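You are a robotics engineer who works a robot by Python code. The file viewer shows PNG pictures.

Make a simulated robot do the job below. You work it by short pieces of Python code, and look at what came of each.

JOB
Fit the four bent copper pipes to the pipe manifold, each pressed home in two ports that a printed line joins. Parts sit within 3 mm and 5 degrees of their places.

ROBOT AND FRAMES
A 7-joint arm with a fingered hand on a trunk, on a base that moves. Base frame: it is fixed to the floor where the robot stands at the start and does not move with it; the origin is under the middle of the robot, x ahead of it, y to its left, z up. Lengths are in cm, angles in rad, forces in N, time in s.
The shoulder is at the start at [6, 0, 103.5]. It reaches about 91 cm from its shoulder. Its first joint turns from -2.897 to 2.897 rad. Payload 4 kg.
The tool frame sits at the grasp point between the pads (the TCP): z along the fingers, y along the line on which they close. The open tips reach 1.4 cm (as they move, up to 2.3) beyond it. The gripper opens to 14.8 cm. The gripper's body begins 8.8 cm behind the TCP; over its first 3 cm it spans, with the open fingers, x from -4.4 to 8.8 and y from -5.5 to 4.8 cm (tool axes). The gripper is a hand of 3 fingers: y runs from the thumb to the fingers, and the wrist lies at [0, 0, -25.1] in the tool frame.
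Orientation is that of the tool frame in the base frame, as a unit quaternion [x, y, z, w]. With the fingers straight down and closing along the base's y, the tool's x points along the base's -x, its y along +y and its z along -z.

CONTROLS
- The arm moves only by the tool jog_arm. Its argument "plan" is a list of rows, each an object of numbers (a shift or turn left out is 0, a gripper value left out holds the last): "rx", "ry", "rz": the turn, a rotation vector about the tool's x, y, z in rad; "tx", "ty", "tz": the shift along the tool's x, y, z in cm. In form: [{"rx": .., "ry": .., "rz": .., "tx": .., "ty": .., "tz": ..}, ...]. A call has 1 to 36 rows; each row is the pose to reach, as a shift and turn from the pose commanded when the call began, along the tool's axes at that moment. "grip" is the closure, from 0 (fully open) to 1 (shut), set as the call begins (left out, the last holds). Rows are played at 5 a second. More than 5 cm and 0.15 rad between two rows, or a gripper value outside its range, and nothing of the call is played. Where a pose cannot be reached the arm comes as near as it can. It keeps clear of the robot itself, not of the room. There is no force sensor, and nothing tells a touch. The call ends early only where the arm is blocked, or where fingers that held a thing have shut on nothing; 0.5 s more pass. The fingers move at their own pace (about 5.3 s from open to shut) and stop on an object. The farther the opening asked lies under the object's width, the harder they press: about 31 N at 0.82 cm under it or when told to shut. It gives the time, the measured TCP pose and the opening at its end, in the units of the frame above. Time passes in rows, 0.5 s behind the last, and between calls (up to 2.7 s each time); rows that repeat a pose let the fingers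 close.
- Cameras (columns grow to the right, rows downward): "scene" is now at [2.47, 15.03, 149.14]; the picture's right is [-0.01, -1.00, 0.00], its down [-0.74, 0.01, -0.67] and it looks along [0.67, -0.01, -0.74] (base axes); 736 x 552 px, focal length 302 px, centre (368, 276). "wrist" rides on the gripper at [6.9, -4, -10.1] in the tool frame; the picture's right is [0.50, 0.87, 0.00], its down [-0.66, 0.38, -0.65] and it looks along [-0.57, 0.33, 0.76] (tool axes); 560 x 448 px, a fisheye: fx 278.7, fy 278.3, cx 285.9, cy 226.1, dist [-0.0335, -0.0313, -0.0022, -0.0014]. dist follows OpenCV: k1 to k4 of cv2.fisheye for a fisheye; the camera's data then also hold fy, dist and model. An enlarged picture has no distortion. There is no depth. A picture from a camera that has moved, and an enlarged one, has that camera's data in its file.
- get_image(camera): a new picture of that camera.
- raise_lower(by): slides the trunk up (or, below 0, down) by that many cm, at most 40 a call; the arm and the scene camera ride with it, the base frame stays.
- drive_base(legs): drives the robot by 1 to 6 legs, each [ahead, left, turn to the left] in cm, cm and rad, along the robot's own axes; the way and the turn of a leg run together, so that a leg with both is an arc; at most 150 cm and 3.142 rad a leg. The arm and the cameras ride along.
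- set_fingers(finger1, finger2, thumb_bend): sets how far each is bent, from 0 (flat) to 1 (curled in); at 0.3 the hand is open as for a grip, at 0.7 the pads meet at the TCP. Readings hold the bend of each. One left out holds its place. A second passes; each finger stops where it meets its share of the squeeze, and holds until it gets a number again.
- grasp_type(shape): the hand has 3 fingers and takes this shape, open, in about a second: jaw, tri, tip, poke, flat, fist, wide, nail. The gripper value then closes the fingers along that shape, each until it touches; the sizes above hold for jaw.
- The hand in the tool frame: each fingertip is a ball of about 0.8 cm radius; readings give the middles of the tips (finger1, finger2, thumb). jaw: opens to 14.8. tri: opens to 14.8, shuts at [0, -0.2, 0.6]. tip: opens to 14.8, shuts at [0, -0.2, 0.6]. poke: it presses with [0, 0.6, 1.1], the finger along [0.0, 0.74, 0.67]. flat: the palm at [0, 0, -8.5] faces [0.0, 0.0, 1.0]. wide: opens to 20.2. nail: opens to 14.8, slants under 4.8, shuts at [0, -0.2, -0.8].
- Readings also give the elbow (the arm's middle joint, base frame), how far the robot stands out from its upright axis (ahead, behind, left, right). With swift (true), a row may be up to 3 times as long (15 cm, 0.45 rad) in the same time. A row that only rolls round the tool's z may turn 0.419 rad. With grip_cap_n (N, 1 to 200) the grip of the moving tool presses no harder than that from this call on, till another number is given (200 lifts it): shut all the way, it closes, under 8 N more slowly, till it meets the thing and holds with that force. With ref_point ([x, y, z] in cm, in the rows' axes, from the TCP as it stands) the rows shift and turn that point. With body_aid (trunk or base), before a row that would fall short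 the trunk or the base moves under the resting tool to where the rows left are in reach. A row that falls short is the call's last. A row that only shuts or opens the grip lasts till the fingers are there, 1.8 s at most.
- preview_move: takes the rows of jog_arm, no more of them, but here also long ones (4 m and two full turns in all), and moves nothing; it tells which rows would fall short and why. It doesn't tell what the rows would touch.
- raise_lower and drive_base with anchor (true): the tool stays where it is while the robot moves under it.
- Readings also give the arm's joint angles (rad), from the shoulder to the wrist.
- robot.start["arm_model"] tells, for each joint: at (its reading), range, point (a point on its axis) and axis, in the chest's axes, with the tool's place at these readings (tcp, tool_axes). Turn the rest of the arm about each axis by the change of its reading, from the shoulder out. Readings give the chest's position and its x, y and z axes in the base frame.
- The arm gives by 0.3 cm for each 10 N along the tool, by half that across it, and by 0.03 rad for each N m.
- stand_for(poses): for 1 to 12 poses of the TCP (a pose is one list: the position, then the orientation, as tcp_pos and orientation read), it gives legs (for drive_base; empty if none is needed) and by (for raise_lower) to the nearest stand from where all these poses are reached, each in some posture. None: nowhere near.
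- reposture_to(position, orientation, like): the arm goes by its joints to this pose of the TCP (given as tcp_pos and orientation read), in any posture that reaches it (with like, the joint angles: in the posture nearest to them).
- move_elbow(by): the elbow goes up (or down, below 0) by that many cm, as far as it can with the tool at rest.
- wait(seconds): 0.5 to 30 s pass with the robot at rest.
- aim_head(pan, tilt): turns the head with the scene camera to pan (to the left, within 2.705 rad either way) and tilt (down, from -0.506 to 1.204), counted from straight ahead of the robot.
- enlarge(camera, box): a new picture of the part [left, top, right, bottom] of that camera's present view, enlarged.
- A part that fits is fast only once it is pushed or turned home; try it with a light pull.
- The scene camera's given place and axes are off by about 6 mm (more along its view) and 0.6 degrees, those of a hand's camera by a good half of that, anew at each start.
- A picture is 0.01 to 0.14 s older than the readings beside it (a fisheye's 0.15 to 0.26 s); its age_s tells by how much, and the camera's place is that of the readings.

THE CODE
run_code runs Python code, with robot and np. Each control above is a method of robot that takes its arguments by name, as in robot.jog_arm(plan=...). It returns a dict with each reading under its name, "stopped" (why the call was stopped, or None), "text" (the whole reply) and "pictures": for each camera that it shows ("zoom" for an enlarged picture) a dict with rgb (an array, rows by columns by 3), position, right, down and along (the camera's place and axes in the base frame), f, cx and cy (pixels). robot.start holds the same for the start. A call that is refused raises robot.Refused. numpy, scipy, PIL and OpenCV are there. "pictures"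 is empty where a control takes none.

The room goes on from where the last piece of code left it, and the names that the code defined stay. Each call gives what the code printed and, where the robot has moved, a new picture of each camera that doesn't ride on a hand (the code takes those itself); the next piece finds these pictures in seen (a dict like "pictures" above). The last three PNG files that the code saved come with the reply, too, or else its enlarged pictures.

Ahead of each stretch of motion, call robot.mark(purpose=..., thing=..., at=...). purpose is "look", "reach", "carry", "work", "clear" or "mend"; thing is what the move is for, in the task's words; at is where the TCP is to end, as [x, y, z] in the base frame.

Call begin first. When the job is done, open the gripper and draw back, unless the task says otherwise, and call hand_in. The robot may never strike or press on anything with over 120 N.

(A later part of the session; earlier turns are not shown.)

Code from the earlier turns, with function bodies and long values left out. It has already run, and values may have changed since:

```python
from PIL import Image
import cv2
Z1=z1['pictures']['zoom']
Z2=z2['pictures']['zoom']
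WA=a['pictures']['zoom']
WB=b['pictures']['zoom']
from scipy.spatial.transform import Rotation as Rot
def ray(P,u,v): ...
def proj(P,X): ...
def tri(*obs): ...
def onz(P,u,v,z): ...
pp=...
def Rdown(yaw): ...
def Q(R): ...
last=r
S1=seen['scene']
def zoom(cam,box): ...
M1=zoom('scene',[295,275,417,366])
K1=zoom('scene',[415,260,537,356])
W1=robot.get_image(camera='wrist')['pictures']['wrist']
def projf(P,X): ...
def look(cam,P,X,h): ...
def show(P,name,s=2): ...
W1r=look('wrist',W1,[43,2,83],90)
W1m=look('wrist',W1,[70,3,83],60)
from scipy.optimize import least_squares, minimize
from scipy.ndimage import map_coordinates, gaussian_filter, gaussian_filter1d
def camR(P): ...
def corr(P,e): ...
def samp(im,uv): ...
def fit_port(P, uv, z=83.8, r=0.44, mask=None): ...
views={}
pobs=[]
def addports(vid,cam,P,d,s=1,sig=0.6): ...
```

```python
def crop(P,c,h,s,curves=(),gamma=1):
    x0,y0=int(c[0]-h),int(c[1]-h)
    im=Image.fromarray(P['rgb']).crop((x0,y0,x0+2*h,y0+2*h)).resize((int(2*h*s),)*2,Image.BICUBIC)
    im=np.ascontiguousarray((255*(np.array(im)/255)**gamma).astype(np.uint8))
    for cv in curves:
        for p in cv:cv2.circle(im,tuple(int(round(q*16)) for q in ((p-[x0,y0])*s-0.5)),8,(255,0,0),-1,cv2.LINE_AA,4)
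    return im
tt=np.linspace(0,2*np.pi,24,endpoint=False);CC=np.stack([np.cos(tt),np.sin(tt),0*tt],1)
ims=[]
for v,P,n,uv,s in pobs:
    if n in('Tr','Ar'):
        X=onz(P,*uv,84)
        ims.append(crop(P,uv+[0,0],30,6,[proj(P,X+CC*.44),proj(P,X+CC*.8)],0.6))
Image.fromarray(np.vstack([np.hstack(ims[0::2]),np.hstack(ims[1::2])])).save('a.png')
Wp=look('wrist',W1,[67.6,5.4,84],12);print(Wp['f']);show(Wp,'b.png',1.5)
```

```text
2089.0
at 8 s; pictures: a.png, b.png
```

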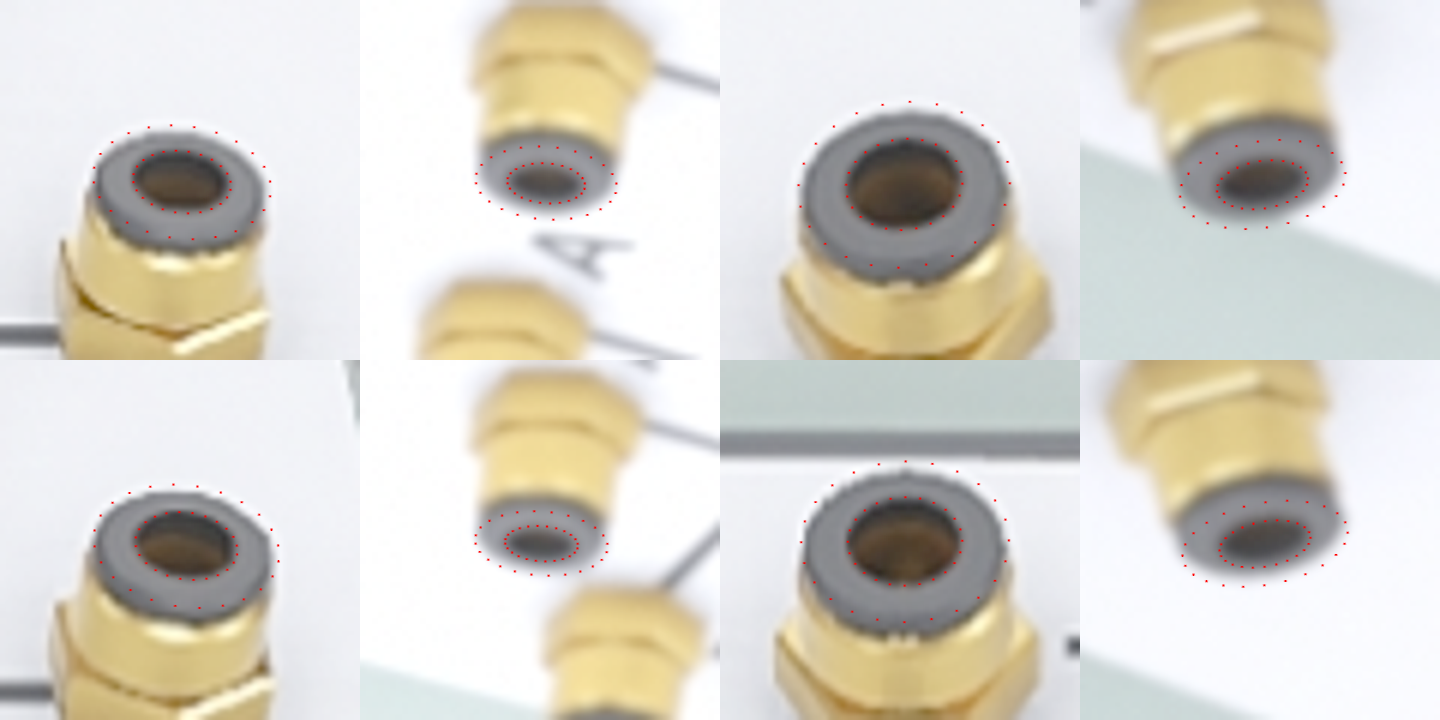

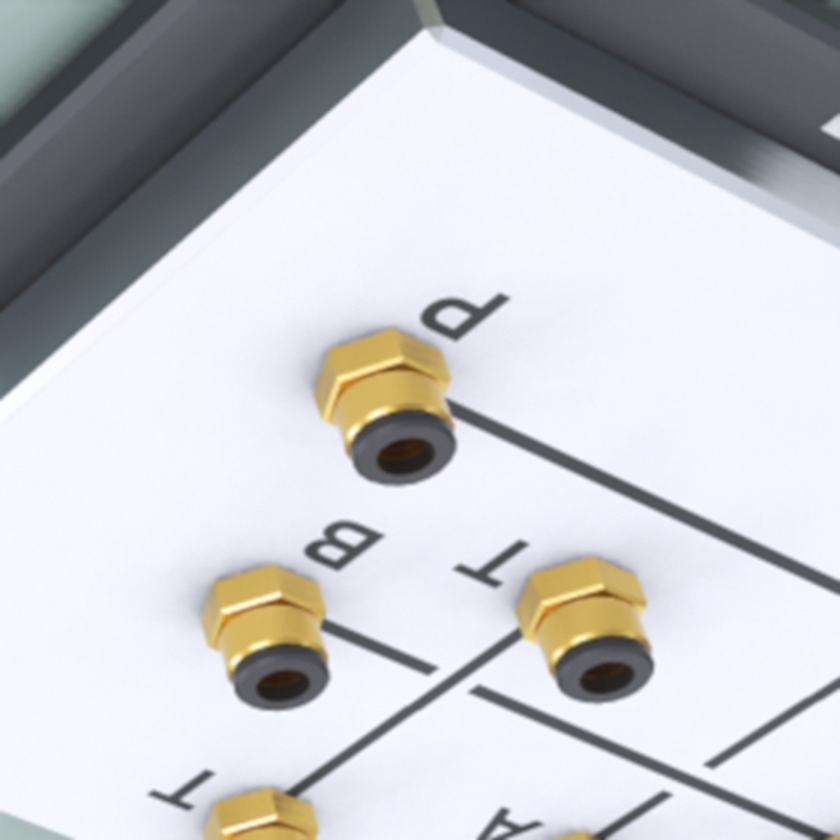

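```python
SP={'P':18.,'A':12.,'B':15.,'T':8.}
PAIR={'P':('Pf','Pn'),'A':('Ar','Al'),'B':('Bf','Bn'),'T':('Tr','Tl')}
pts={k:tri(*[(P,*uv) for v,P,n,uv,s in pobs if n==k])[0] for k in list(pp)+['bNR','bNL','bFR','bFL']}
# pipe pose: top bar's middle (3), rotvec (3), span
pipes={'P':np.array([43.3,-3.1,84.5,0,0,0,18.]),'A':np.array([43.3,10.8,86.6,0,0,0,12.]),'B':np.array([43.3,-10.1,88,0,0,0,15.]),'T':np.array([43.3,3.9,90,0,0,0,8.])}
E={'scene':np.zeros(6),'wrist':np.zeros(6)};EV={}
lobs=[] # (view,P,pipe,seg,uv array)
def seg(pp_,s):
    R=Rot.from_rotvec(pp_[3:6]).as_matrix();c=pp_[:3]
    if s==0:return c,R[:,0]
    return c+s*pp_[6]/2*R[:,0],-R[:,2]
def rays(P,uv):
    uv=np.atleast_2d(uv)
    return np.outer((uv[:,0]-P['cx'])/P['f'],P['right'])+np.outer((uv[:,1]-P['cy'])/P['f'],P['down'])+P['along']
def lres(P,o,d,uv):
    n=np.cross(o-P['position'],d);n=n/np.hypot(n@P['right'],n@P['down'])
    return rays(P,uv)@n*P['f']
def C(P,v):return corr(P,E[views[v]]+EV.get(v,np.zeros(6)))
def feat(P):
    if '_ft' not in P:
        a=P['rgb'].astype(float);P['_ft']=a
    return P['_ft']
def edges(P,o,d,ts,search=0.4,rad=0.4,minq=6,ft=None):
    im=feat(P) if ft is None else ft;out=[];H,W=im.shape[:2]
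    for t in ts:
        X=o+d*t;n=np.cross(X-P['position'],d);n/=np.linalg.norm(n)
        if (X-P['position'])@P['along']<1:continue
        c=proj(P,X);tv=proj(P,X+d*0.05)-c;L=np.linalg.norm(tv)/0.05;tv/=np.linalg.norm(tv);nv=np.array([-tv[1],tv[0]])
        w=abs((proj(P,X+n*rad)-proj(P,X-n*rad))@nv)/2
        m=w*(1.4+search/rad)+2
        if not all(2<q[0]<W-2 and 2<q[1]<H-2 for q in (c+nv*w*1.3,c-nv*w*1.3)):continue
        ss=np.arange(-m,m,0.25);al=np.linspace(-1,1,5)*min(0.08*L,4)
        pr=samp(im,c+ss[:,None,None]*nv+al[None,:,None]*tv).mean(1)
        g=gaussian_filter1d(pr,3,axis=0,order=1)*4
        gm=np.linalg.norm(g,axis=1)
        ch=(pr[:,0]-pr[:,2])/(pr.sum(1)+40);gc=gaussian_filter1d(ch,4,order=1)*4
        best=None
        ia=np.where(np.abs(ss+w)<=w*search/rad+1)[0]
        for i in ia:
            j0,j1=int(i+(2*w*0.9-1)*4),min(int(i+(2*w*1.08+1)*4),len(ss)-1)
            if j1<=j0:continue
            sc=np.sqrt(gm[i]*gm[j0:j1])*(gc[i]>0)*(gc[j0:j1]<0);j=j0+np.argmax(sc)
            if best is None or sc.max()>best[0]:best=(sc.max(),i,j)
        if best is None or best[0]<minq*0.5:continue
        q,i,j=best
        ra=rays(P,[c+nv*ss[i],c+nv*ss[j]]);ra=ra/np.linalg.norm(ra-np.outer(ra@d,d),axis=1)[:,None]
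        out.append(np.r_[proj(P,P['position']+ra.mean(0)),(ss[j]-ss[i])/2/w*rad,q,t])
    return np.array(out).reshape(-1,5)
def BA(verbose=True):
    global E,EV,pts,pipes
    vs=list(views);ks=list(pts);ps=list(pipes)
    x0=np.concatenate([E['scene'],E['wrist']]+[EV.get(v,np.zeros(6)) for v in vs]+[pts[k] for k in ks]+[pipes[k] for k in ps])
    def un(x):
        e={'scene':x[:6],'wrist':x[6:12]};i=12
        ev={v:x[i+6*j:i+6*j+6] for j,v in enumerate(vs)};i+=6*len(vs)
        p={k:x[i+3*j:i+3*j+3] for j,k in enumerate(ks)};i+=3*len(ks)
        q={k:x[i+7*j:i+7*j+7] for j,k in enumerate(ps)}
        return e,ev,p,q
    def f(x,info=False):
        e,ev,p,q=un(x);r=[];cache={}
        def cc(P,v):
            if id(P) not in cache:cache[id(P)]=corr(P,e[views[v]]+ev[v])
            return cache[id(P)]
        r.append(e['scene']/[.5,.5,.8,.008,.008,.008]);r.append(e['wrist']/[.3,.3,.45,.005,.005,.005])
        for v in vs:r.append(ev[v]/([.08,.08,.08,.0015,.0015,.0015] if views[v]=='scene' else [.05,.05,.05,.002,.002,.002]))
        zs=np.array([p[k][2] for k in pp]);r.append((zs-zs.mean())/0.005)
        zs=np.array([p[k][2] for k in ks if k[0]=='b']);r.append((zs-zs.mean())/0.005)
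        for k in ps:
            r.append([(np.linalg.norm(p[PAIR[k][0]]-p[PAIR[k][1]])-q[k][6])/0.01,(q[k][6]-SP[k])/SPSIG,q[k][4]/0.001,q[k][3]/0.1,q[k][5]/0.1])
            r.append((q[k][:3]-pipes[k][:3])/10)
        rp=[(proj(cc(P,v),p[n])-uv)/s for v,P,n,uv,s in pobs]
        rl=[lres(cc(P,v),*seg(q[k],s),uv)/sg for v,P,k,s,uv,sg in lobs]
        if info:return rp,rl
        return np.concatenate(r+rp+rl)
    res=least_squares(f,x0,loss='soft_l1',f_scale=2,x_scale='jac',max_nfev=25)
    E,EV,pts,pipes=un(res.x)
    sd=un(np.sqrt(np.diag(np.linalg.inv(res.jac.T@res.jac))))
    if verbose:
        rp,rl=f(res.x,True)
        print('cost',res.cost,'pt rms',np.sqrt(np.mean(np.concatenate(rp)**2)),'line rms',np.sqrt(np.mean(np.concatenate(rl)**2)) if rl else None)
        for k in E:print(k,E[k],sd[0][k])
        for k in EV:print(k,EV[k][:3],EV[k][3:]*1000)
        for k in pts:print(k,pts[k],sd[2][k])
        for k in pipes:print(k,pipes[k],sd[3][k])
SPSIG=0.05
BA()
```

```text
cost 7.3585544219479075 pt rms 0.27157631590864806 line rms None
scene [ 0.106  0.511 -1.524  0.001  0.001 -0.001] [0.263 0.284 0.335 0.002 0.003 0.003]
wrist [ 0.191  0.049  0.116  0.004 -0.006 -0.005] [0.188 0.231 0.289 0.003 0.003 0.004]
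s0 [-0.015 -0.004 -0.003] [ 0.38  -0.372 -0.009]
w0 [-0.003 -0.003 -0.01 ] [-0.8   -0.557  0.501]
s1 [ 0.018  0.015 -0.008] [-0.361  0.404 -0.013]
w1 [0.008 0.004 0.012] [ 1.509 -0.224 -1.294]
Pf [85.131  5.09  84.489] [0.122 0.173 0.38 ]
Pn [67.137  5.324 84.489] [0.109 0.119 0.38 ]
Bf [84.561 -0.4   84.489] [0.119 0.17  0.38 ]
Bn [69.565 -0.209 84.489] [0.108 0.125 0.38 ]
Al [80.176  8.652 84.489] [0.123 0.157 0.38 ]
Ar [80.024 -3.34  84.489] [0.118 0.154 0.38 ]
Tl [74.103  2.736 84.489] [0.113 0.136 0.38 ]
Tr [74.    -5.259 84.489] [0.112 0.136 0.38 ]
bNR [61.477 -8.622 81.03 ] [0.111 0.114 0.383]
bNL [61.713 12.4   81.03 ] [0.119 0.117 0.383]
bFR [88.457 -8.951 81.03 ] [0.144 0.189 0.383]
bFL [88.764 12.038 81.03 ] [0.147 0.192 0.383]
P [43.3   -3.1   84.5    0.     0.     0.    17.995] [10.    10.    10.     0.1    0.001  0.1    0.038]
A [43.3   10.8   86.6    0.     0.     0.    11.994] [10.    10.    10.     0.1    0.001  0.1    0.032]
B [ 43.3   -10.1    88.      0.     -0.      0.     14.997] [10.    10.    10.     0.1    0.001  0.1    0.035]
T [43.3    3.9   90.     0.    -0.     0.     7.996] [10.    10.    10.     0.1    0.001  0.1    0.028]
at 8 s; pictures: none, as the robot has not moved
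```

```python
LEG={'P':4.0,'A':6.0,'B':7.5,'T':9.5}
def addpipes(vid,P,ks='PABT',search=0.5,draw=None,sig=1.5):
    global lobs
    lobs=[l for l in lobs if not(l[1] is P and l[2] in ks)]
    Pc=C(P,vid);im=np.array(Image.fromarray(P['rgb']).resize((P['rgb'].shape[1]*2,P['rgb'].shape[0]*2),Image.BICUBIC))
    for k in ks:
        for s in (0,1,-1):
            o,d=seg(pipes[k],s)
            ts=np.linspace(-SP[k]/2+1.7,SP[k]/2-1.7,24) if s==0 else np.linspace(1.6,max(LEG[k]-2.2,2.0),8)
            e=edges(Pc,o,d,ts,search=search)
            if len(e)<4:continue
            r=lres(Pc,o,d,e[:,:2]);A=np.c_[e[:,4],np.ones(len(e))]
            bi=None
            for i in range(len(e)):
                for j in range(i+1,len(e)):
                    c=np.linalg.solve(A[[i,j]],r[[i,j]]);inl=np.abs(A@c-r)<0.5
                    if bi is None or inl.sum()>bi.sum():bi=inl
            if bi.sum()<4:continue
            lobs.append((vid,P,k,s,e[bi,:2],sig))
            print(vid,k,s,bi.sum(),'res %.1f rad %.3f'%(np.mean(r[bi]),np.mean(e[bi,2])),end=' | ')
            for p in e[bi]:cv2.circle(im,(int(p[0]*2),int(p[1]*2)),2,(0,0,255),-1)
        print()
    if draw:Image.fromarray(im).save(draw)
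    return im
i1=addpipes('s1',K1,draw='a.png');i2=addpipes('w1',W1r);i3=addpipes('w0',WA);i4=addpipes('s0',Z2,draw='c.png')
Image.fromarray(np.hstack([i2,i3])).save('b.png')
lobs=[l for l in lobs if not(l[0]=='s0' and l[3]!=0 and l[2] in 'PA')]
BA()
```

```text
s1 P 0 24 res 1.1 rad 0.373 | s1 P 1 8 res -2.6 rad 0.395 | s1 P -1 8 res -2.9 rad 0.391 | 
s1 A 0 24 res -3.6 rad 0.368 | s1 A 1 8 res 1.5 rad 0.388 | s1 A -1 6 res 0.0 rad 0.387 | 
s1 B 0 24 res 0.7 rad 0.332 | s1 B 1 7 res -3.6 rad 0.351 | s1 B -1 7 res -4.3 rad 0.379 | 
s1 T 0 24 res 0.6 rad 0.372 | s1 T 1 8 res 0.2 rad 0.383 | s1 T -1 8 res -0.1 rad 0.381 | 
w1 P 0 24 res -0.5 rad 0.386 | w1 P 1 8 res -6.4 rad 0.356 | w1 P -1 8 res -5.1 rad 0.375 | 
w1 A 0 24 res -3.7 rad 0.368 | w1 A 1 7 res -4.0 rad 0.365 | w1 A -1 7 res -2.1 rad 0.374 | 
w1 B 0 24 res -0.2 rad 0.379 | w1 B 1 8 res -7.0 rad 0.359 | w1 B -1 7 res -6.7 rad 0.353 | 
w1 T 0 24 res -9.7 rad 0.391 | w1 T 1 8 res -5.4 rad 0.365 | w1 T -1 7 res -4.4 rad 0.370 | 
w0 P 0 24 res 6.2 rad 0.325 | w0 P 1 7 res 7.4 rad 0.387 | w0 P -1 8 res 0.9 rad 0.374 | 
w0 A 0 24 res 8.0 rad 0.387 | w0 A 1 4 res -4.3 rad 0.382 | w0 A -1 7 res -0.6 rad 0.351 | 
w0 B 0 23 res 6.0 rad 0.329 | w0 B 1 6 res -2.9 rad 0.370 | w0 B -1 8 res 1.4 rad 0.379 | 
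w0 T 0 18 res 8.2 rad 0.329 | w0 T 1 6 res -2.0 rad 0.366 | w0 T -1 7 res -0.5 rad 0.371 | 
s0 P 0 17 res 3.6 rad 0.347 | s0 P 1 8 res -8.2 rad 0.373 | s0 P -1 7 res -7.0 rad 0.355 | 
s0 A 0 11 res -6.2 rad 0.336 | s0 A 1 6 res 1.2 rad 0.348 | s0 A -1 6 res -2.5 rad 0.417 | 
s0 B 0 24 res 4.7 rad 0.393 | s0 B 1 6 res -10.2 rad 0.398 | s0 B -1 5 res -8.4 rad 0.394 | 
s0 T 0 13 res 5.0 rad 0.392 | s0 T 1 4 res -7.7 rad 0.346 | s0 T -1 7 res -6.4 rad 0.372 | 
cost 287.97488443121784 pt rms 0.5180274420121876 line rms 1.1875842966414296
scene [ 0.031  1.266 -1.304  0.006  0.002 -0.002] [0.23  0.276 0.319 0.002 0.003 0.003]
wrist [ 0.23   0.131  0.     0.009 -0.005 -0.005] [0.161 0.238 0.282 0.002 0.003 0.003]
s0 [-0.035 -0.035  0.111] [-0.363 -1.214 -1.587]
w0 [ 0.008 -0.053 -0.012] [-2.015  0.86   0.82 ]
s1 [ 0.036  0.058 -0.131] [0.578 1.299 1.479]
w1 [-0.002  0.059  0.012] [ 4.096 -1.663 -1.665]
Pf [85.021  5.246 84.295] [0.102 0.147 0.369]
Pn [67.057  5.466 84.294] [0.086 0.094 0.369]
Bf [84.466 -0.252 84.295] [0.097 0.145 0.369]
Bn [69.467 -0.064 84.295] [0.083 0.099 0.369]
Al [80.069  8.816 84.295] [0.104 0.132 0.369]
Ar [79.925 -3.197 84.295] [0.094 0.129 0.369]
Tl [74.01   2.891 84.295] [0.089 0.111 0.369]
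Tr [73.907 -5.12  84.295] [0.087 0.11  0.369]
bNR [61.381 -8.491 80.86 ] [0.089 0.091 0.37 ]
bNL [61.633 12.545 80.86 ] [0.102 0.093 0.37 ]
bFR [88.346 -8.815 80.861] [0.121 0.165 0.37 ]
bFL [88.633 12.19  80.86 ] [0.13  0.167 0.37 ]
P [42.933 -3.216 84.08   0.035 -0.    -0.008 17.966] [0.077 0.082 0.364 0.027 0.001 0.004 0.037]
A [43.144 10.891 85.979 -0.047  0.    -0.012 12.016] [0.091 0.091 0.364 0.013 0.001 0.005 0.029]
B [ 42.864 -10.229  87.627  -0.001   0.     -0.013  15.002] [0.081 0.079 0.364 0.008 0.001 0.004 0.032]
T [43.027  3.817 89.369 -0.019  0.    -0.008  8.012] [0.079 0.084 0.362 0.005 0.001 0.005 0.023]
at 8 s; pictures: a.png, c.png
```

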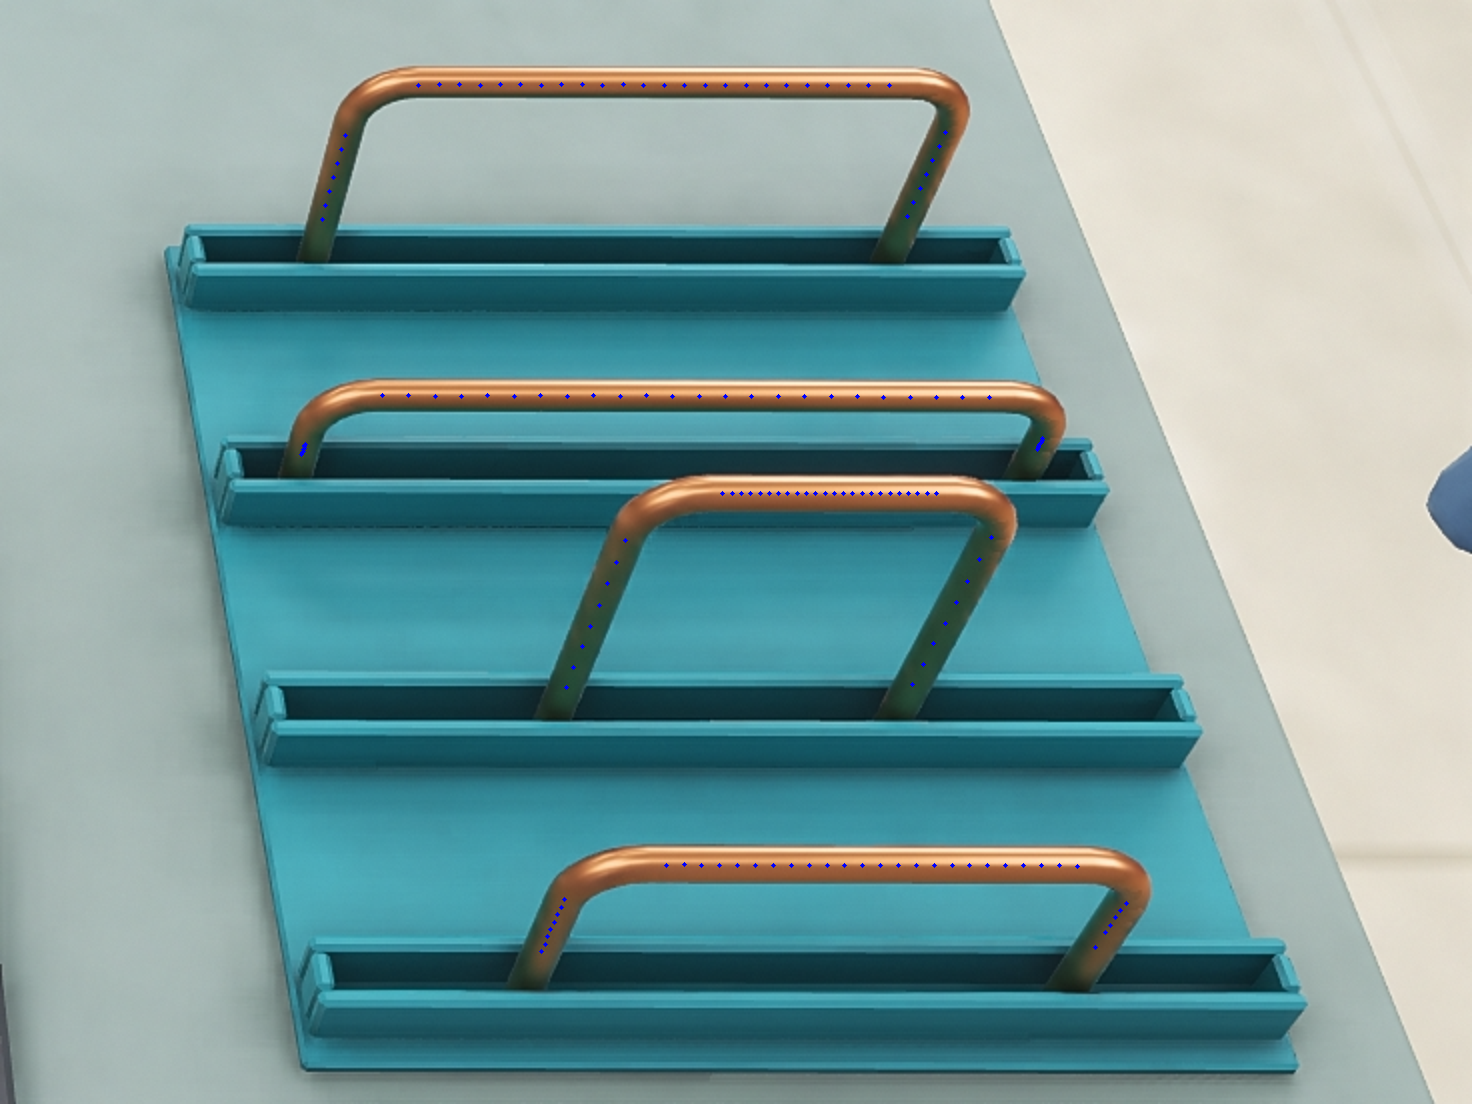

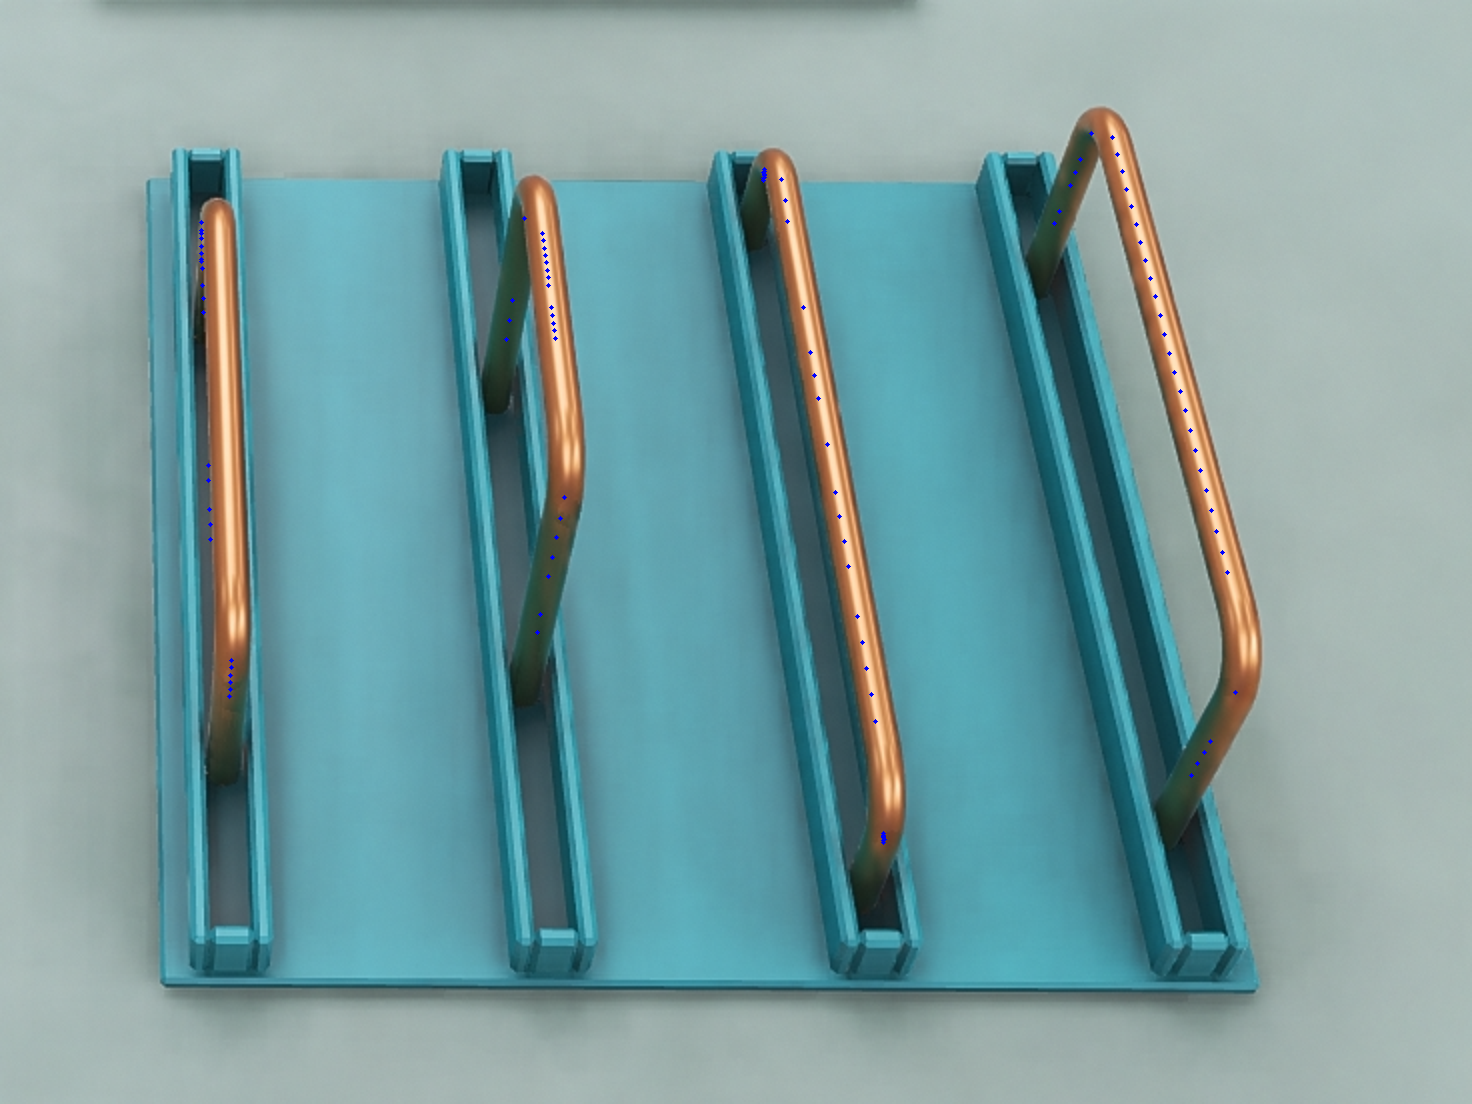

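```python
def pose(r):return np.array(r['tcp_pos'],float),Rot.from_quat(r['orientation']).as_matrix()
cmd=pose(last)
def bez(ps,t):
    ps=[np.array(p,float) for p in ps]
    while len(ps)>1:ps=[a*(1-t)+b*t for a,b in zip(ps[:-1],ps[1:])]
    return ps[0]
def ease(t):return 0.35*t+0.65*(3*t*t-2*t**3)
def path(p,R=None,ctrl=(),n=None,step=3.5,rstep=0.13,rwin=(0,1),start=None):
    p0,R0=start or cmd;R=R0 if R is None else R
    rv=Rot.from_matrix(R0.T@R).as_rotvec();n=n or 1
    while True:
        out=[]
        for i in range(n+1):
            s=ease(i/n);u=np.clip((s-rwin[0])/(rwin[1]-rwin[0]),0,1)
            out.append((bez([p0,*ctrl,p],s),R0@Rot.from_rotvec(rv*u).as_matrix()))
        if all(np.linalg.norm(a[0]-b[0])<=step and Rot.from_matrix(a[1].T@b[1]).magnitude()<=rstep for a,b in zip(out[:-1],out[1:])):return out[1:]
        n+=1
def rows(ps):
    p0,R0=cmd;o=[]
    for p,R in ps:
        t=R0.T@(p-p0);v=Rot.from_matrix(R0.T@R).as_rotvec()
        o.append(dict(zip(('tx','ty','tz','rx','ry','rz'),map(float,np.r_[t,v]))))
    return o
def go(ps,full=False,**kw):
    global cmd,last
    r=robot.jog_arm(plan=rows(ps),**kw);last=r;cmd=ps[-1]
    p,R=pose(r)
    if r['stopped'] or full:print(r['stopped'],r['text'])
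    print('t',r['time_s'],'tcp',p,'err',p-cmd[0],'rot err',Rot.from_matrix(R@cmd[1].T).as_rotvec(),'gap',r['finger_gap'],r['fingertips'],r['bend'])
    extra=[l for l in r['text'].split('\n') if l.split(':')[0] not in robot.start]
    if extra:print(extra)
    return r
tgt=np.array([43.0,-3.65,91.0])
ps=path(tgt,Rdown(-0.012),ctrl=[[43,-3.65,103]],n=18)
print(len(ps));pv=robot.preview_move(plan=rows(ps+[(tgt-[0,0,6.5],ps[-1][1])]));print(pv['text'])
robot.mark(purpose='reach',thing='longest bent copper pipe (line P)',at=[43.0,-3.65,85.1])
r=go(ps,grip=0.72,full=True);print(list(r['pictures']))
W2=robot.get_image(camera='wrist')['pictures']['wrist'];show(W2,'a.png')
```

```text
18
every row is in reach
fingertips at the last pose, as now bent (base frame): [[50.1, -8.0, 83.9], [35.9, -7.8, 83.9], [43.1, 4.4, 83.9]]
None time_s: 12.0
tcp_pos: [42.92, -3.76, 90.96]
orientation: [1.0, -0.005, 0.001, 0.003]
finger_gap: 4.09
shape: jaw
bend: [0.59, 0.59, 0.59]
fingertips: [[2.41, 1.38, 0.57], [-2.56, 1.39, 0.57], [-0.01, -2.77, 0.62]]
joint angles: [0.168, 0.545, -0.182, 1.607, 0.115, 0.997, -0.379]
elbow: [53.45, 23.31, 130.47]
joints allow a turn about the tool's z of: [4.014, -3.491]
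trunk travel left (down, up): [-47.0, 12.0]
robot x, y, heading: [57.54, 49.75, -1.575]
stands out: [58.6, 34.0, 32.9, 31.4]
chest position: [57.76, 49.71, 103.45]
chest axes: [[-0.0028, -1.0, 0.0], [1.0, -0.0028, -0.0001], [0.0001, 0.0, 1.0]]
head pan, tilt: [-0.007, 0.84]
t 12.0 tcp [42.92 -3.76 90.96] err [-0.08 -0.11 -0.04] rot err [-0.006 -0.002  0.002] gap 4.09 [[2.41, 1.38, 0.57], [-2.56, 1.39, 0.57], [-0.01, -2.77, 0.62]] [0.59, 0.59, 0.59]
["joints allow a turn about the tool's z of: [4.014, -3.491]"]
[]
at 12 s; pictures: scene, a.png
```

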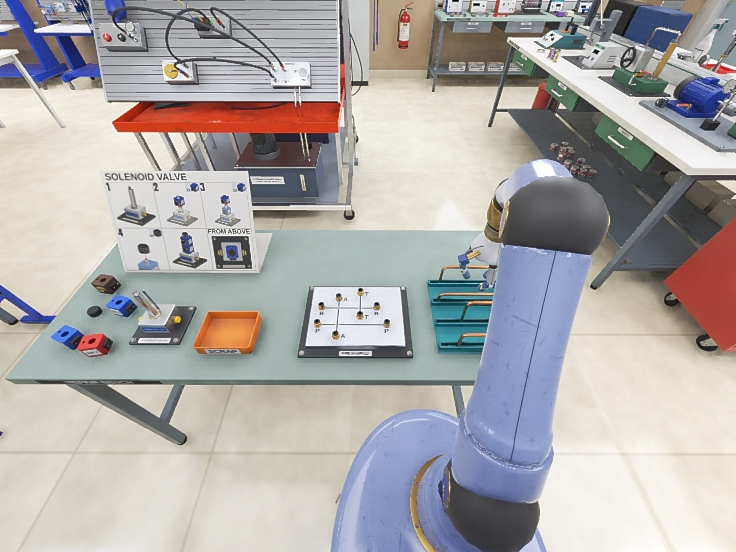

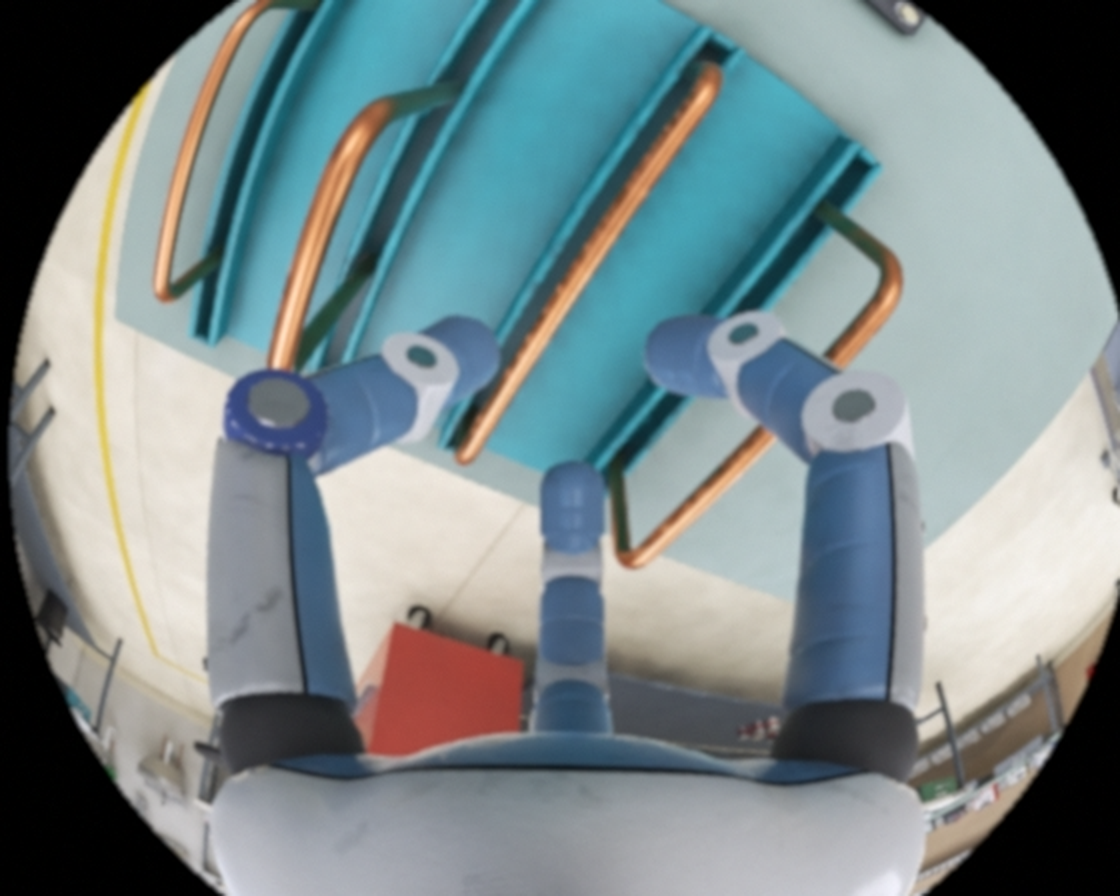

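```python
R2=last;S2=seen['scene']
def intool(P,r):
    p,R=pose(r);Pn=dict(P);Pn['position']=R.T@(P['position']-p)
    for k in('right','down','along'):Pn[k]=R.T@P[k]
    return Pn
Wt=intool(W2,R2);print(Wt['position'],Wt['right'],Wt['down'],Wt['along'])
def onplane(P,uv,n,c):
    o,d=ray(P,*uv);n=np.array(n,float);return o+d*(c-o@n)/(d@n)
for nm,uv,c in [('knuckle',(278,403),1.1),('kn edge',(225,410),1.0),('dip',(421,357),0.9),('dip edge',(385,345),0.8),('tip',(462,355),0),('prox',(280,700),1.0),('open kn',(214,399),1.1),('open dip',(242,285),.9),('open tip',(268,264),0)]:
    print(nm,onplane(Wt,np.array(uv)/2,[1,0,0],c))
H2=look('scene',S2,[44,-3,93],50);show(H2,'a.png',1.5)
W2a=zoom('wrist',[260,10,390,140]);W2b=zoom('wrist',[200,120,330,250]);W2c=zoom('wrist',[100,20,260,190]);W2d=zoom('wrist',[290,80,480,290]);W2e=zoom('wrist',[60,0,200,160]);W2f=zoom('wrist',[420,0,480,50])
Image.fromarray(np.vstack([np.hstack([W2a['rgb'],W2b['rgb'],W2e['rgb']]),np.hstack([W2c['rgb'],W2d['rgb'],W2f['rgb']])])).save('b.png')
```

```text
[  6.871  -3.938 -10.11 ] [ 0.499  0.867 -0.001] [-0.656  0.377 -0.654] [-0.567  0.327  0.756]
knuckle [ 1.1   -5.565 -4.161]
kn edge [ 1.    -6.261 -4.641]
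dip [ 0.9   -3.778 -1.282]
dip edge [ 0.8   -4.516 -1.251]
tip [ 0.    -2.891  0.805]
prox [ 1.    -4.066 -8.249]
open kn [ 1.1   -6.48  -4.631]
open dip [ 0.9   -7.719 -1.442]
open tip [ 0.    -8.228  1.091]
at 12 s; pictures: a.png, b.png
```

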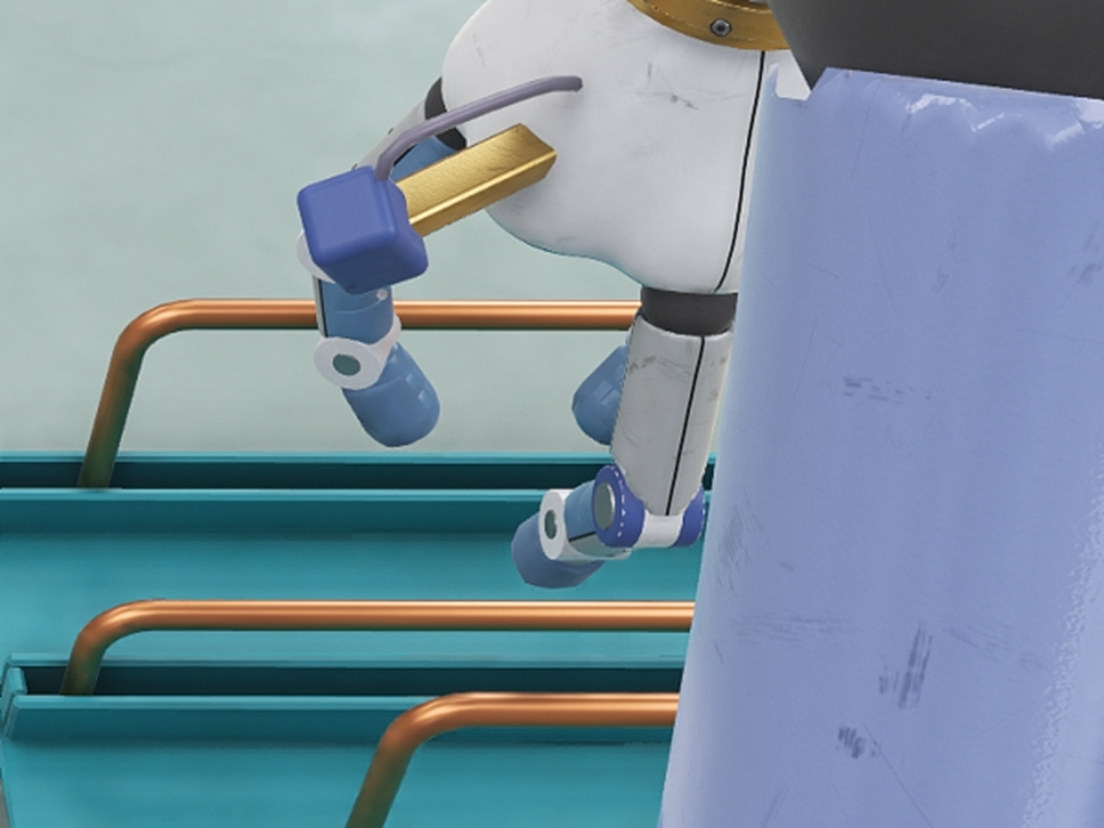

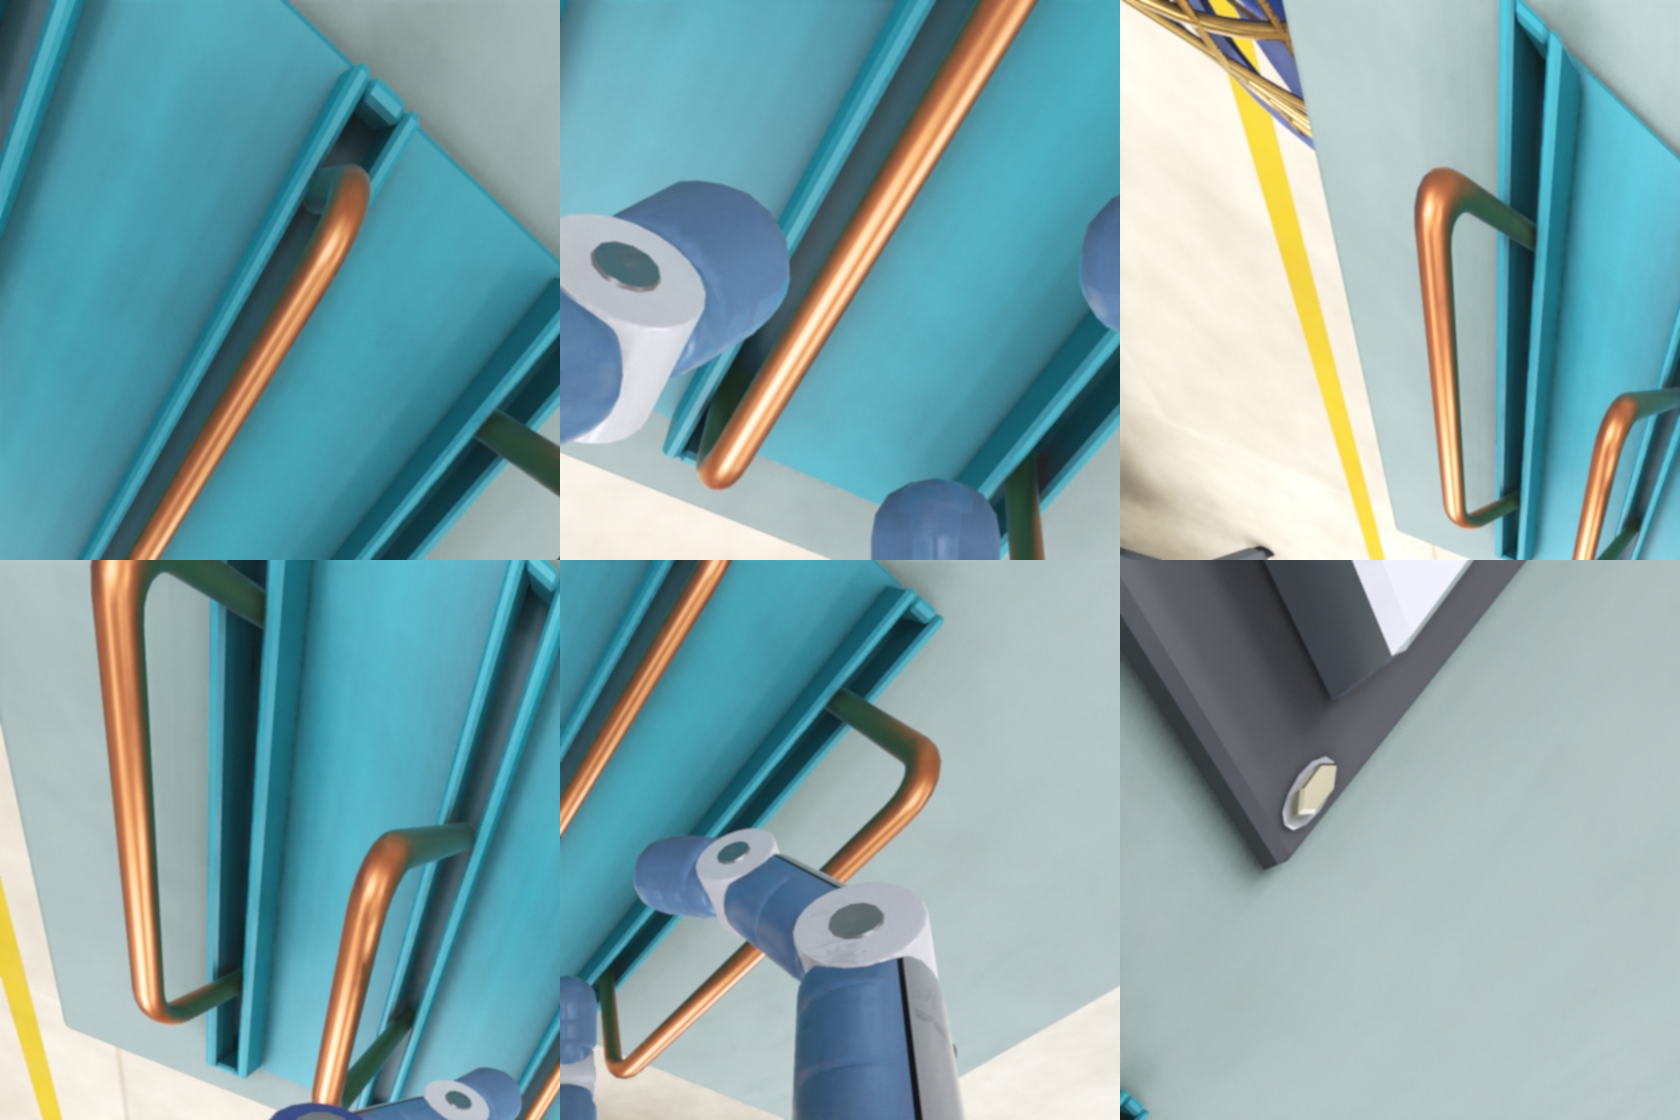

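```python
def edges(P,o,d,ts,search=0.4,rad=0.395,minq=2.0,ft=None):
    im=feat(P);out=[];H,W=im.shape[:2]
    for t in ts:
        X=o+d*t;n=np.cross(X-P['position'],d);n/=np.linalg.norm(n)
        if (X-P['position'])@P['along']<1:continue
        c=proj(P,X);tv=proj(P,X+d*0.05)-c;L=np.linalg.norm(tv)/0.05;tv/=np.linalg.norm(tv);nv=np.array([-tv[1],tv[0]])
        w=abs((proj(P,X+n*rad)-proj(P,X-n*rad))@nv)/2
        m=w*(1.4+search/rad)+4
        if not all(2<q[0]<W-2 and 2<q[1]<H-2 for q in (c+nv*w*1.3,c-nv*w*1.3)):continue
        ss=np.arange(-m,m,0.25);al=np.linspace(-1,1,5)*min(0.08*L,4)
        pr=samp(im,c+ss[:,None,None]*nv+al[None,:,None]*tv).mean(1)
        lg=np.log(pr+15)
        F=np.c_[lg.mean(1)*0.6,lg[:,0]-lg[:,2],lg[:,0]-lg[:,1]]*100
        g=gaussian_filter1d(F,3,axis=0,order=1)*4
        gm=np.linalg.norm(g,axis=1);gc=g[:,1]
        best=None
        ia=np.where(np.abs(ss+w)<=w*search/rad+1)[0]
        for i in ia:
            j0,j1=int(i+(2*w*0.96-0.7)*4),min(int(i+(2*w*1.04+0.7)*4)+1,len(ss)-1)
            if j1<=j0:continue
            sc=np.sqrt(gm[i]*gm[j0:j1])*(gc[i]>0)*(gc[j0:j1]<0);j=j0+np.argmax(sc)
            if best is None or sc.max()>best[0]:best=(sc.max(),i,j)
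        if best is None or best[0]<minq:continue
        q,i,j=best
        ra=rays(P,[c+nv*ss[i],c+nv*ss[j]]);ra=ra/np.linalg.norm(ra-np.outer(ra@d,d),axis=1)[:,None]
        out.append(np.r_[proj(P,P['position']+ra.mean(0)),(ss[j]-ss[i])/2/w*rad,q,t])
    return np.array(out).reshape(-1,5)
def ransac(Pc,o,d,e,tol=0.6):
    r=lres(Pc,o,d,e[:,:2]);A=np.c_[e[:,4],np.ones(len(e))];bi=None
    for i in range(len(e)):
        for j in range(i+1,len(e)):
            c=np.linalg.solve(A[[i,j]],r[[i,j]]);inl=np.abs(A@c-r)<tol
            if bi is None or inl.sum()>bi.sum():bi=inl
    return bi,r
def addpipes(vid,P,ks='PABT',search=0.3,sig=2.,segs=(0,1,-1)):
    global lobs
    lobs=[l for l in lobs if not(l[1] is P and l[2] in ks and l[3] in segs)]
    Pc=C(P,vid);im=P['rgb'].copy()
    for k in ks:
        for s in segs:
            o,d=seg(pipes[k],s)
            ts=np.linspace(-SP[k]/2+1.7,SP[k]/2-1.7,24) if s==0 else np.linspace(1.6,max(LEG[k]-2.2,2.0),8)
            e=edges(Pc,o,d,ts,search=search)
            if len(e)<4:continue
            bi,r=ransac(Pc,o,d,e)
            if bi.sum()<5:continue
            lobs.append((vid,P,k,s,e[bi,:2],sig))
            print(vid,k,s,bi.sum(),'res %.1f rad %.3f'%(np.mean(r[bi]),np.mean(e[bi,2])),end=' | ')
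            for p in e[bi]:cv2.circle(im,(int(p[0]),int(p[1])),1,(0,0,255),-1)
        print()
    return im
lobs=[];views['w2']='wrist'
def alladd(search):
    addpipes('s1',K1,search=search);i2=addpipes('w1',W1r,search=search);i3=addpipes('w0',WA,search=search);addpipes('s0',Z2,'PTB',segs=(0,),search=search);addpipes('s0',Z2,'B',segs=(1,-1),search=search)
    ims=[addpipes('w2',W2a,'P',segs=(0,),search=search,sig=3),addpipes('w2',W2c,'AT',search=search,sig=3),addpipes('w2',W2d,'B',search=search,sig=3),addpipes('w2',W2b,'P',segs=(0,),search=search,sig=3)]
    Image.fromarray(np.vstack([np.hstack([i2,i3,ims[0]]),np.hstack(ims[1:])])).save('a.png')
alladd(0.35)
pobs.append(('w2',W2f,'bNR',np.array([1320-1120,790.5-560]),3))
SPSIG=0.02
BA(False);alladd(0.15);BA()
```

```text
s1 P 0 24 res 1.2 rad 0.364 | s1 P 1 8 res 0.9 rad 0.391 | s1 P -1 8 res -0.1 rad 0.386 | 
s1 A 0 24 res 0.6 rad 0.385 | s1 A 1 8 res -0.5 rad 0.365 | s1 A -1 7 res -0.6 rad 0.366 | 
s1 B 0 21 res -0.0 rad 0.365 | s1 B 1 7 res 0.2 rad 0.359 | s1 B -1 8 res -0.4 rad 0.371 | 
s1 T 0 24 res 1.8 rad 0.415 | s1 T 1 7 res 0.1 rad 0.362 | s1 T -1 6 res -0.7 rad 0.368 | 
w1 P 0 24 res 1.5 rad 0.371 | w1 P 1 8 res 0.1 rad 0.358 | w1 P -1 8 res -0.9 rad 0.357 | 
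w1 A 0 24 res 2.6 rad 0.373 | w1 A 1 8 res 1.2 rad 0.357 | w1 A -1 8 res -0.3 rad 0.361 | 
w1 B 0 24 res 1.2 rad 0.355 | w1 B 1 8 res -0.2 rad 0.351 | w1 B -1 6 res -0.6 rad 0.358 | 
w1 T 0 24 res 3.4 rad 0.417 | w1 T 1 5 res 0.7 rad 0.361 | w1 T -1 8 res 0.1 rad 0.370 | 
w0 P 0 24 res -1.5 rad 0.365 | w0 P 1 8 res -3.1 rad 0.376 | w0 P -1 8 res -1.4 rad 0.363 | 
w0 A 0 24 res 0.3 rad 0.353 | w0 A -1 6 res 0.7 rad 0.354 | 
w0 B 0 24 res -1.8 rad 0.372 | w0 B 1 6 res -1.8 rad 0.351 | w0 B -1 8 res -1.2 rad 0.358 | 
w0 T 0 24 res -3.2 rad 0.366 | w0 T 1 7 res -0.2 rad 0.374 | w0 T -1 8 res 0.5 rad 0.369 | 
s0 P 0 24 res 0.7 rad 0.373 | 
s0 T 0 24 res 2.2 rad 0.379 | 
s0 B 0 24 res 0.2 rad 0.369 | 
s0 B 1 5 res 0.4 rad 0.374 | s0 B -1 6 res -0.1 rad 0.375 | 
w2 P 0 11 res -0.5 rad 0.409 | 
w2 A 0 24 res 18.0 rad 0.375 | w2 A -1 5 res 6.1 rad 0.377 | 
w2 T 0 24 res 14.2 rad 0.373 | 
w2 B 0 12 res 10.6 rad 0.402 | w2 B -1 7 res 8.1 rad 0.386 | 
w2 P 0 10 res -3.2 rad 0.411 | 
s1 P 0 24 res 1.1 rad 0.363 | s1 P 1 8 res -0.1 rad 0.375 | s1 P -1 8 res -0.1 rad 0.390 | 
s1 A 0 24 res -0.2 rad 0.388 | s1 A 1 8 res 0.1 rad 0.368 | s1 A -1 8 res -0.0 rad 0.366 | 
s1 B 0 22 res -1.3 rad 0.364 | s1 B 1 7 res 0.6 rad 0.360 | s1 B -1 8 res -0.0 rad 0.370 | 
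s1 T 0 24 res 0.0 rad 0.416 | s1 T 1 8 res 0.2 rad 0.367 | s1 T -1 7 res 0.0 rad 0.367 | 
w1 P 0 24 res 0.7 rad 0.370 | w1 P 1 8 res 0.0 rad 0.354 | w1 P -1 8 res -1.0 rad 0.357 | 
w1 A 0 24 res 0.1 rad 0.374 | w1 A 1 8 res 0.8 rad 0.357 | w1 A -1 8 res -0.1 rad 0.363 | 
w1 B 0 24 res -0.3 rad 0.355 | w1 B 1 8 res -0.5 rad 0.350 | w1 B -1 7 res -0.6 rad 0.364 | 
w1 T 0 24 res -0.3 rad 0.416 | w1 T 1 5 res 0.5 rad 0.367 | w1 T -1 8 res -0.1 rad 0.373 | 
w0 P 0 24 res 1.8 rad 0.361 | w0 P 1 8 res -1.0 rad 0.363 | w0 P -1 6 res -0.4 rad 0.359 | 
w0 A 0 24 res -0.1 rad 0.353 | w0 A -1 6 res -0.0 rad 0.353 | 
w0 B 0 24 res -0.3 rad 0.367 | w0 B 1 6 res -0.6 rad 0.352 | w0 B -1 8 res 0.4 rad 0.359 | 
w0 T 0 24 res -1.7 rad 0.361 | w0 T 1 6 res -0.3 rad 0.357 | w0 T -1 7 res 0.3 rad 0.360 | 
s0 P 0 24 res 1.3 rad 0.375 | 
s0 T 0 24 res -0.9 rad 0.380 | 
s0 B 0 24 res -0.2 rad 0.369 | 
s0 B 1 6 res 0.5 rad 0.380 | s0 B -1 5 res -0.1 rad 0.373 | 
w2 P 0 11 res -3.1 rad 0.408 | 
w2 A 0 23 res -0.1 rad 0.379 | w2 A -1 5 res 2.7 rad 0.379 | 
w2 T 0 24 res 2.5 rad 0.379 | 
w2 B 1 5 res -2.5 rad 0.389 | w2 B -1 8 res 1.9 rad 0.365 | 
w2 P 0 12 res -7.5 rad 0.410 | 
cost 98.42102635140039 pt rms 1.0865918599072755 line rms 0.37384262192399553
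scene [ 0.166  0.786 -1.446  0.002 -0.001 -0.001] [0.164 0.265 0.284 0.002 0.002 0.002]
wrist [ 0.117  0.097  0.077  0.004 -0.003 -0.004] [0.083 0.227 0.267 0.002 0.002 0.002]
s0 [-0.031 -0.005  0.029] [ 0.819 -0.502  0.673]
w0 [ 0.001 -0.069  0.03 ] [ 0.927 -0.246 -0.429]
s1 [ 0.035  0.021 -0.041] [-0.753  0.474 -0.721]
w1 [ 0.008 -0.017  0.1  ] [ 5.391 -0.147 -3.779]
w2 [-0.005  0.12  -0.53 ] [-7.359 -0.091  3.299]
Pf [85.173  5.231 84.285] [0.079 0.141 0.354]
Pn [67.169  5.433 84.285] [0.075 0.097 0.354]
Bf [84.609 -0.266 84.285] [0.075 0.14  0.354]
Bn [69.607 -0.098 84.285] [0.072 0.103 0.354]
Al [80.209  8.793 84.285] [0.085 0.128 0.354]
Ar [80.077 -3.216 84.285] [0.076 0.127 0.354]
Tl [74.143  2.86  84.285] [0.076 0.113 0.354]
Tr [74.05  -5.144 84.285] [0.071 0.113 0.354]
bNR [61.554 -8.537 80.839] [0.075 0.094 0.355]
bNL [61.727 12.513 80.839] [0.089 0.093 0.355]
bFR [88.517 -8.813 80.839] [0.096 0.158 0.355]
bFL [88.793 12.193 80.839] [0.107 0.156 0.355]
P [43.051 -3.208 84.217 -0.076  0.    -0.012 18.006] [0.068 0.054 0.351 0.027 0.001 0.003 0.018]
A [43.203 10.751 86.02  -0.021  0.    -0.009 12.011] [0.077 0.06  0.349 0.013 0.001 0.004 0.017]
B [ 43.015 -10.251  87.697  -0.025  -0.     -0.011  15.002] [0.064 0.051 0.352 0.008 0.001 0.004 0.017]
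T [43.132  3.713 89.532 -0.009  0.    -0.013  8.005] [0.069 0.056 0.349 0.009 0.001 0.006 0.016]
at 12 s; pictures: a.png
```

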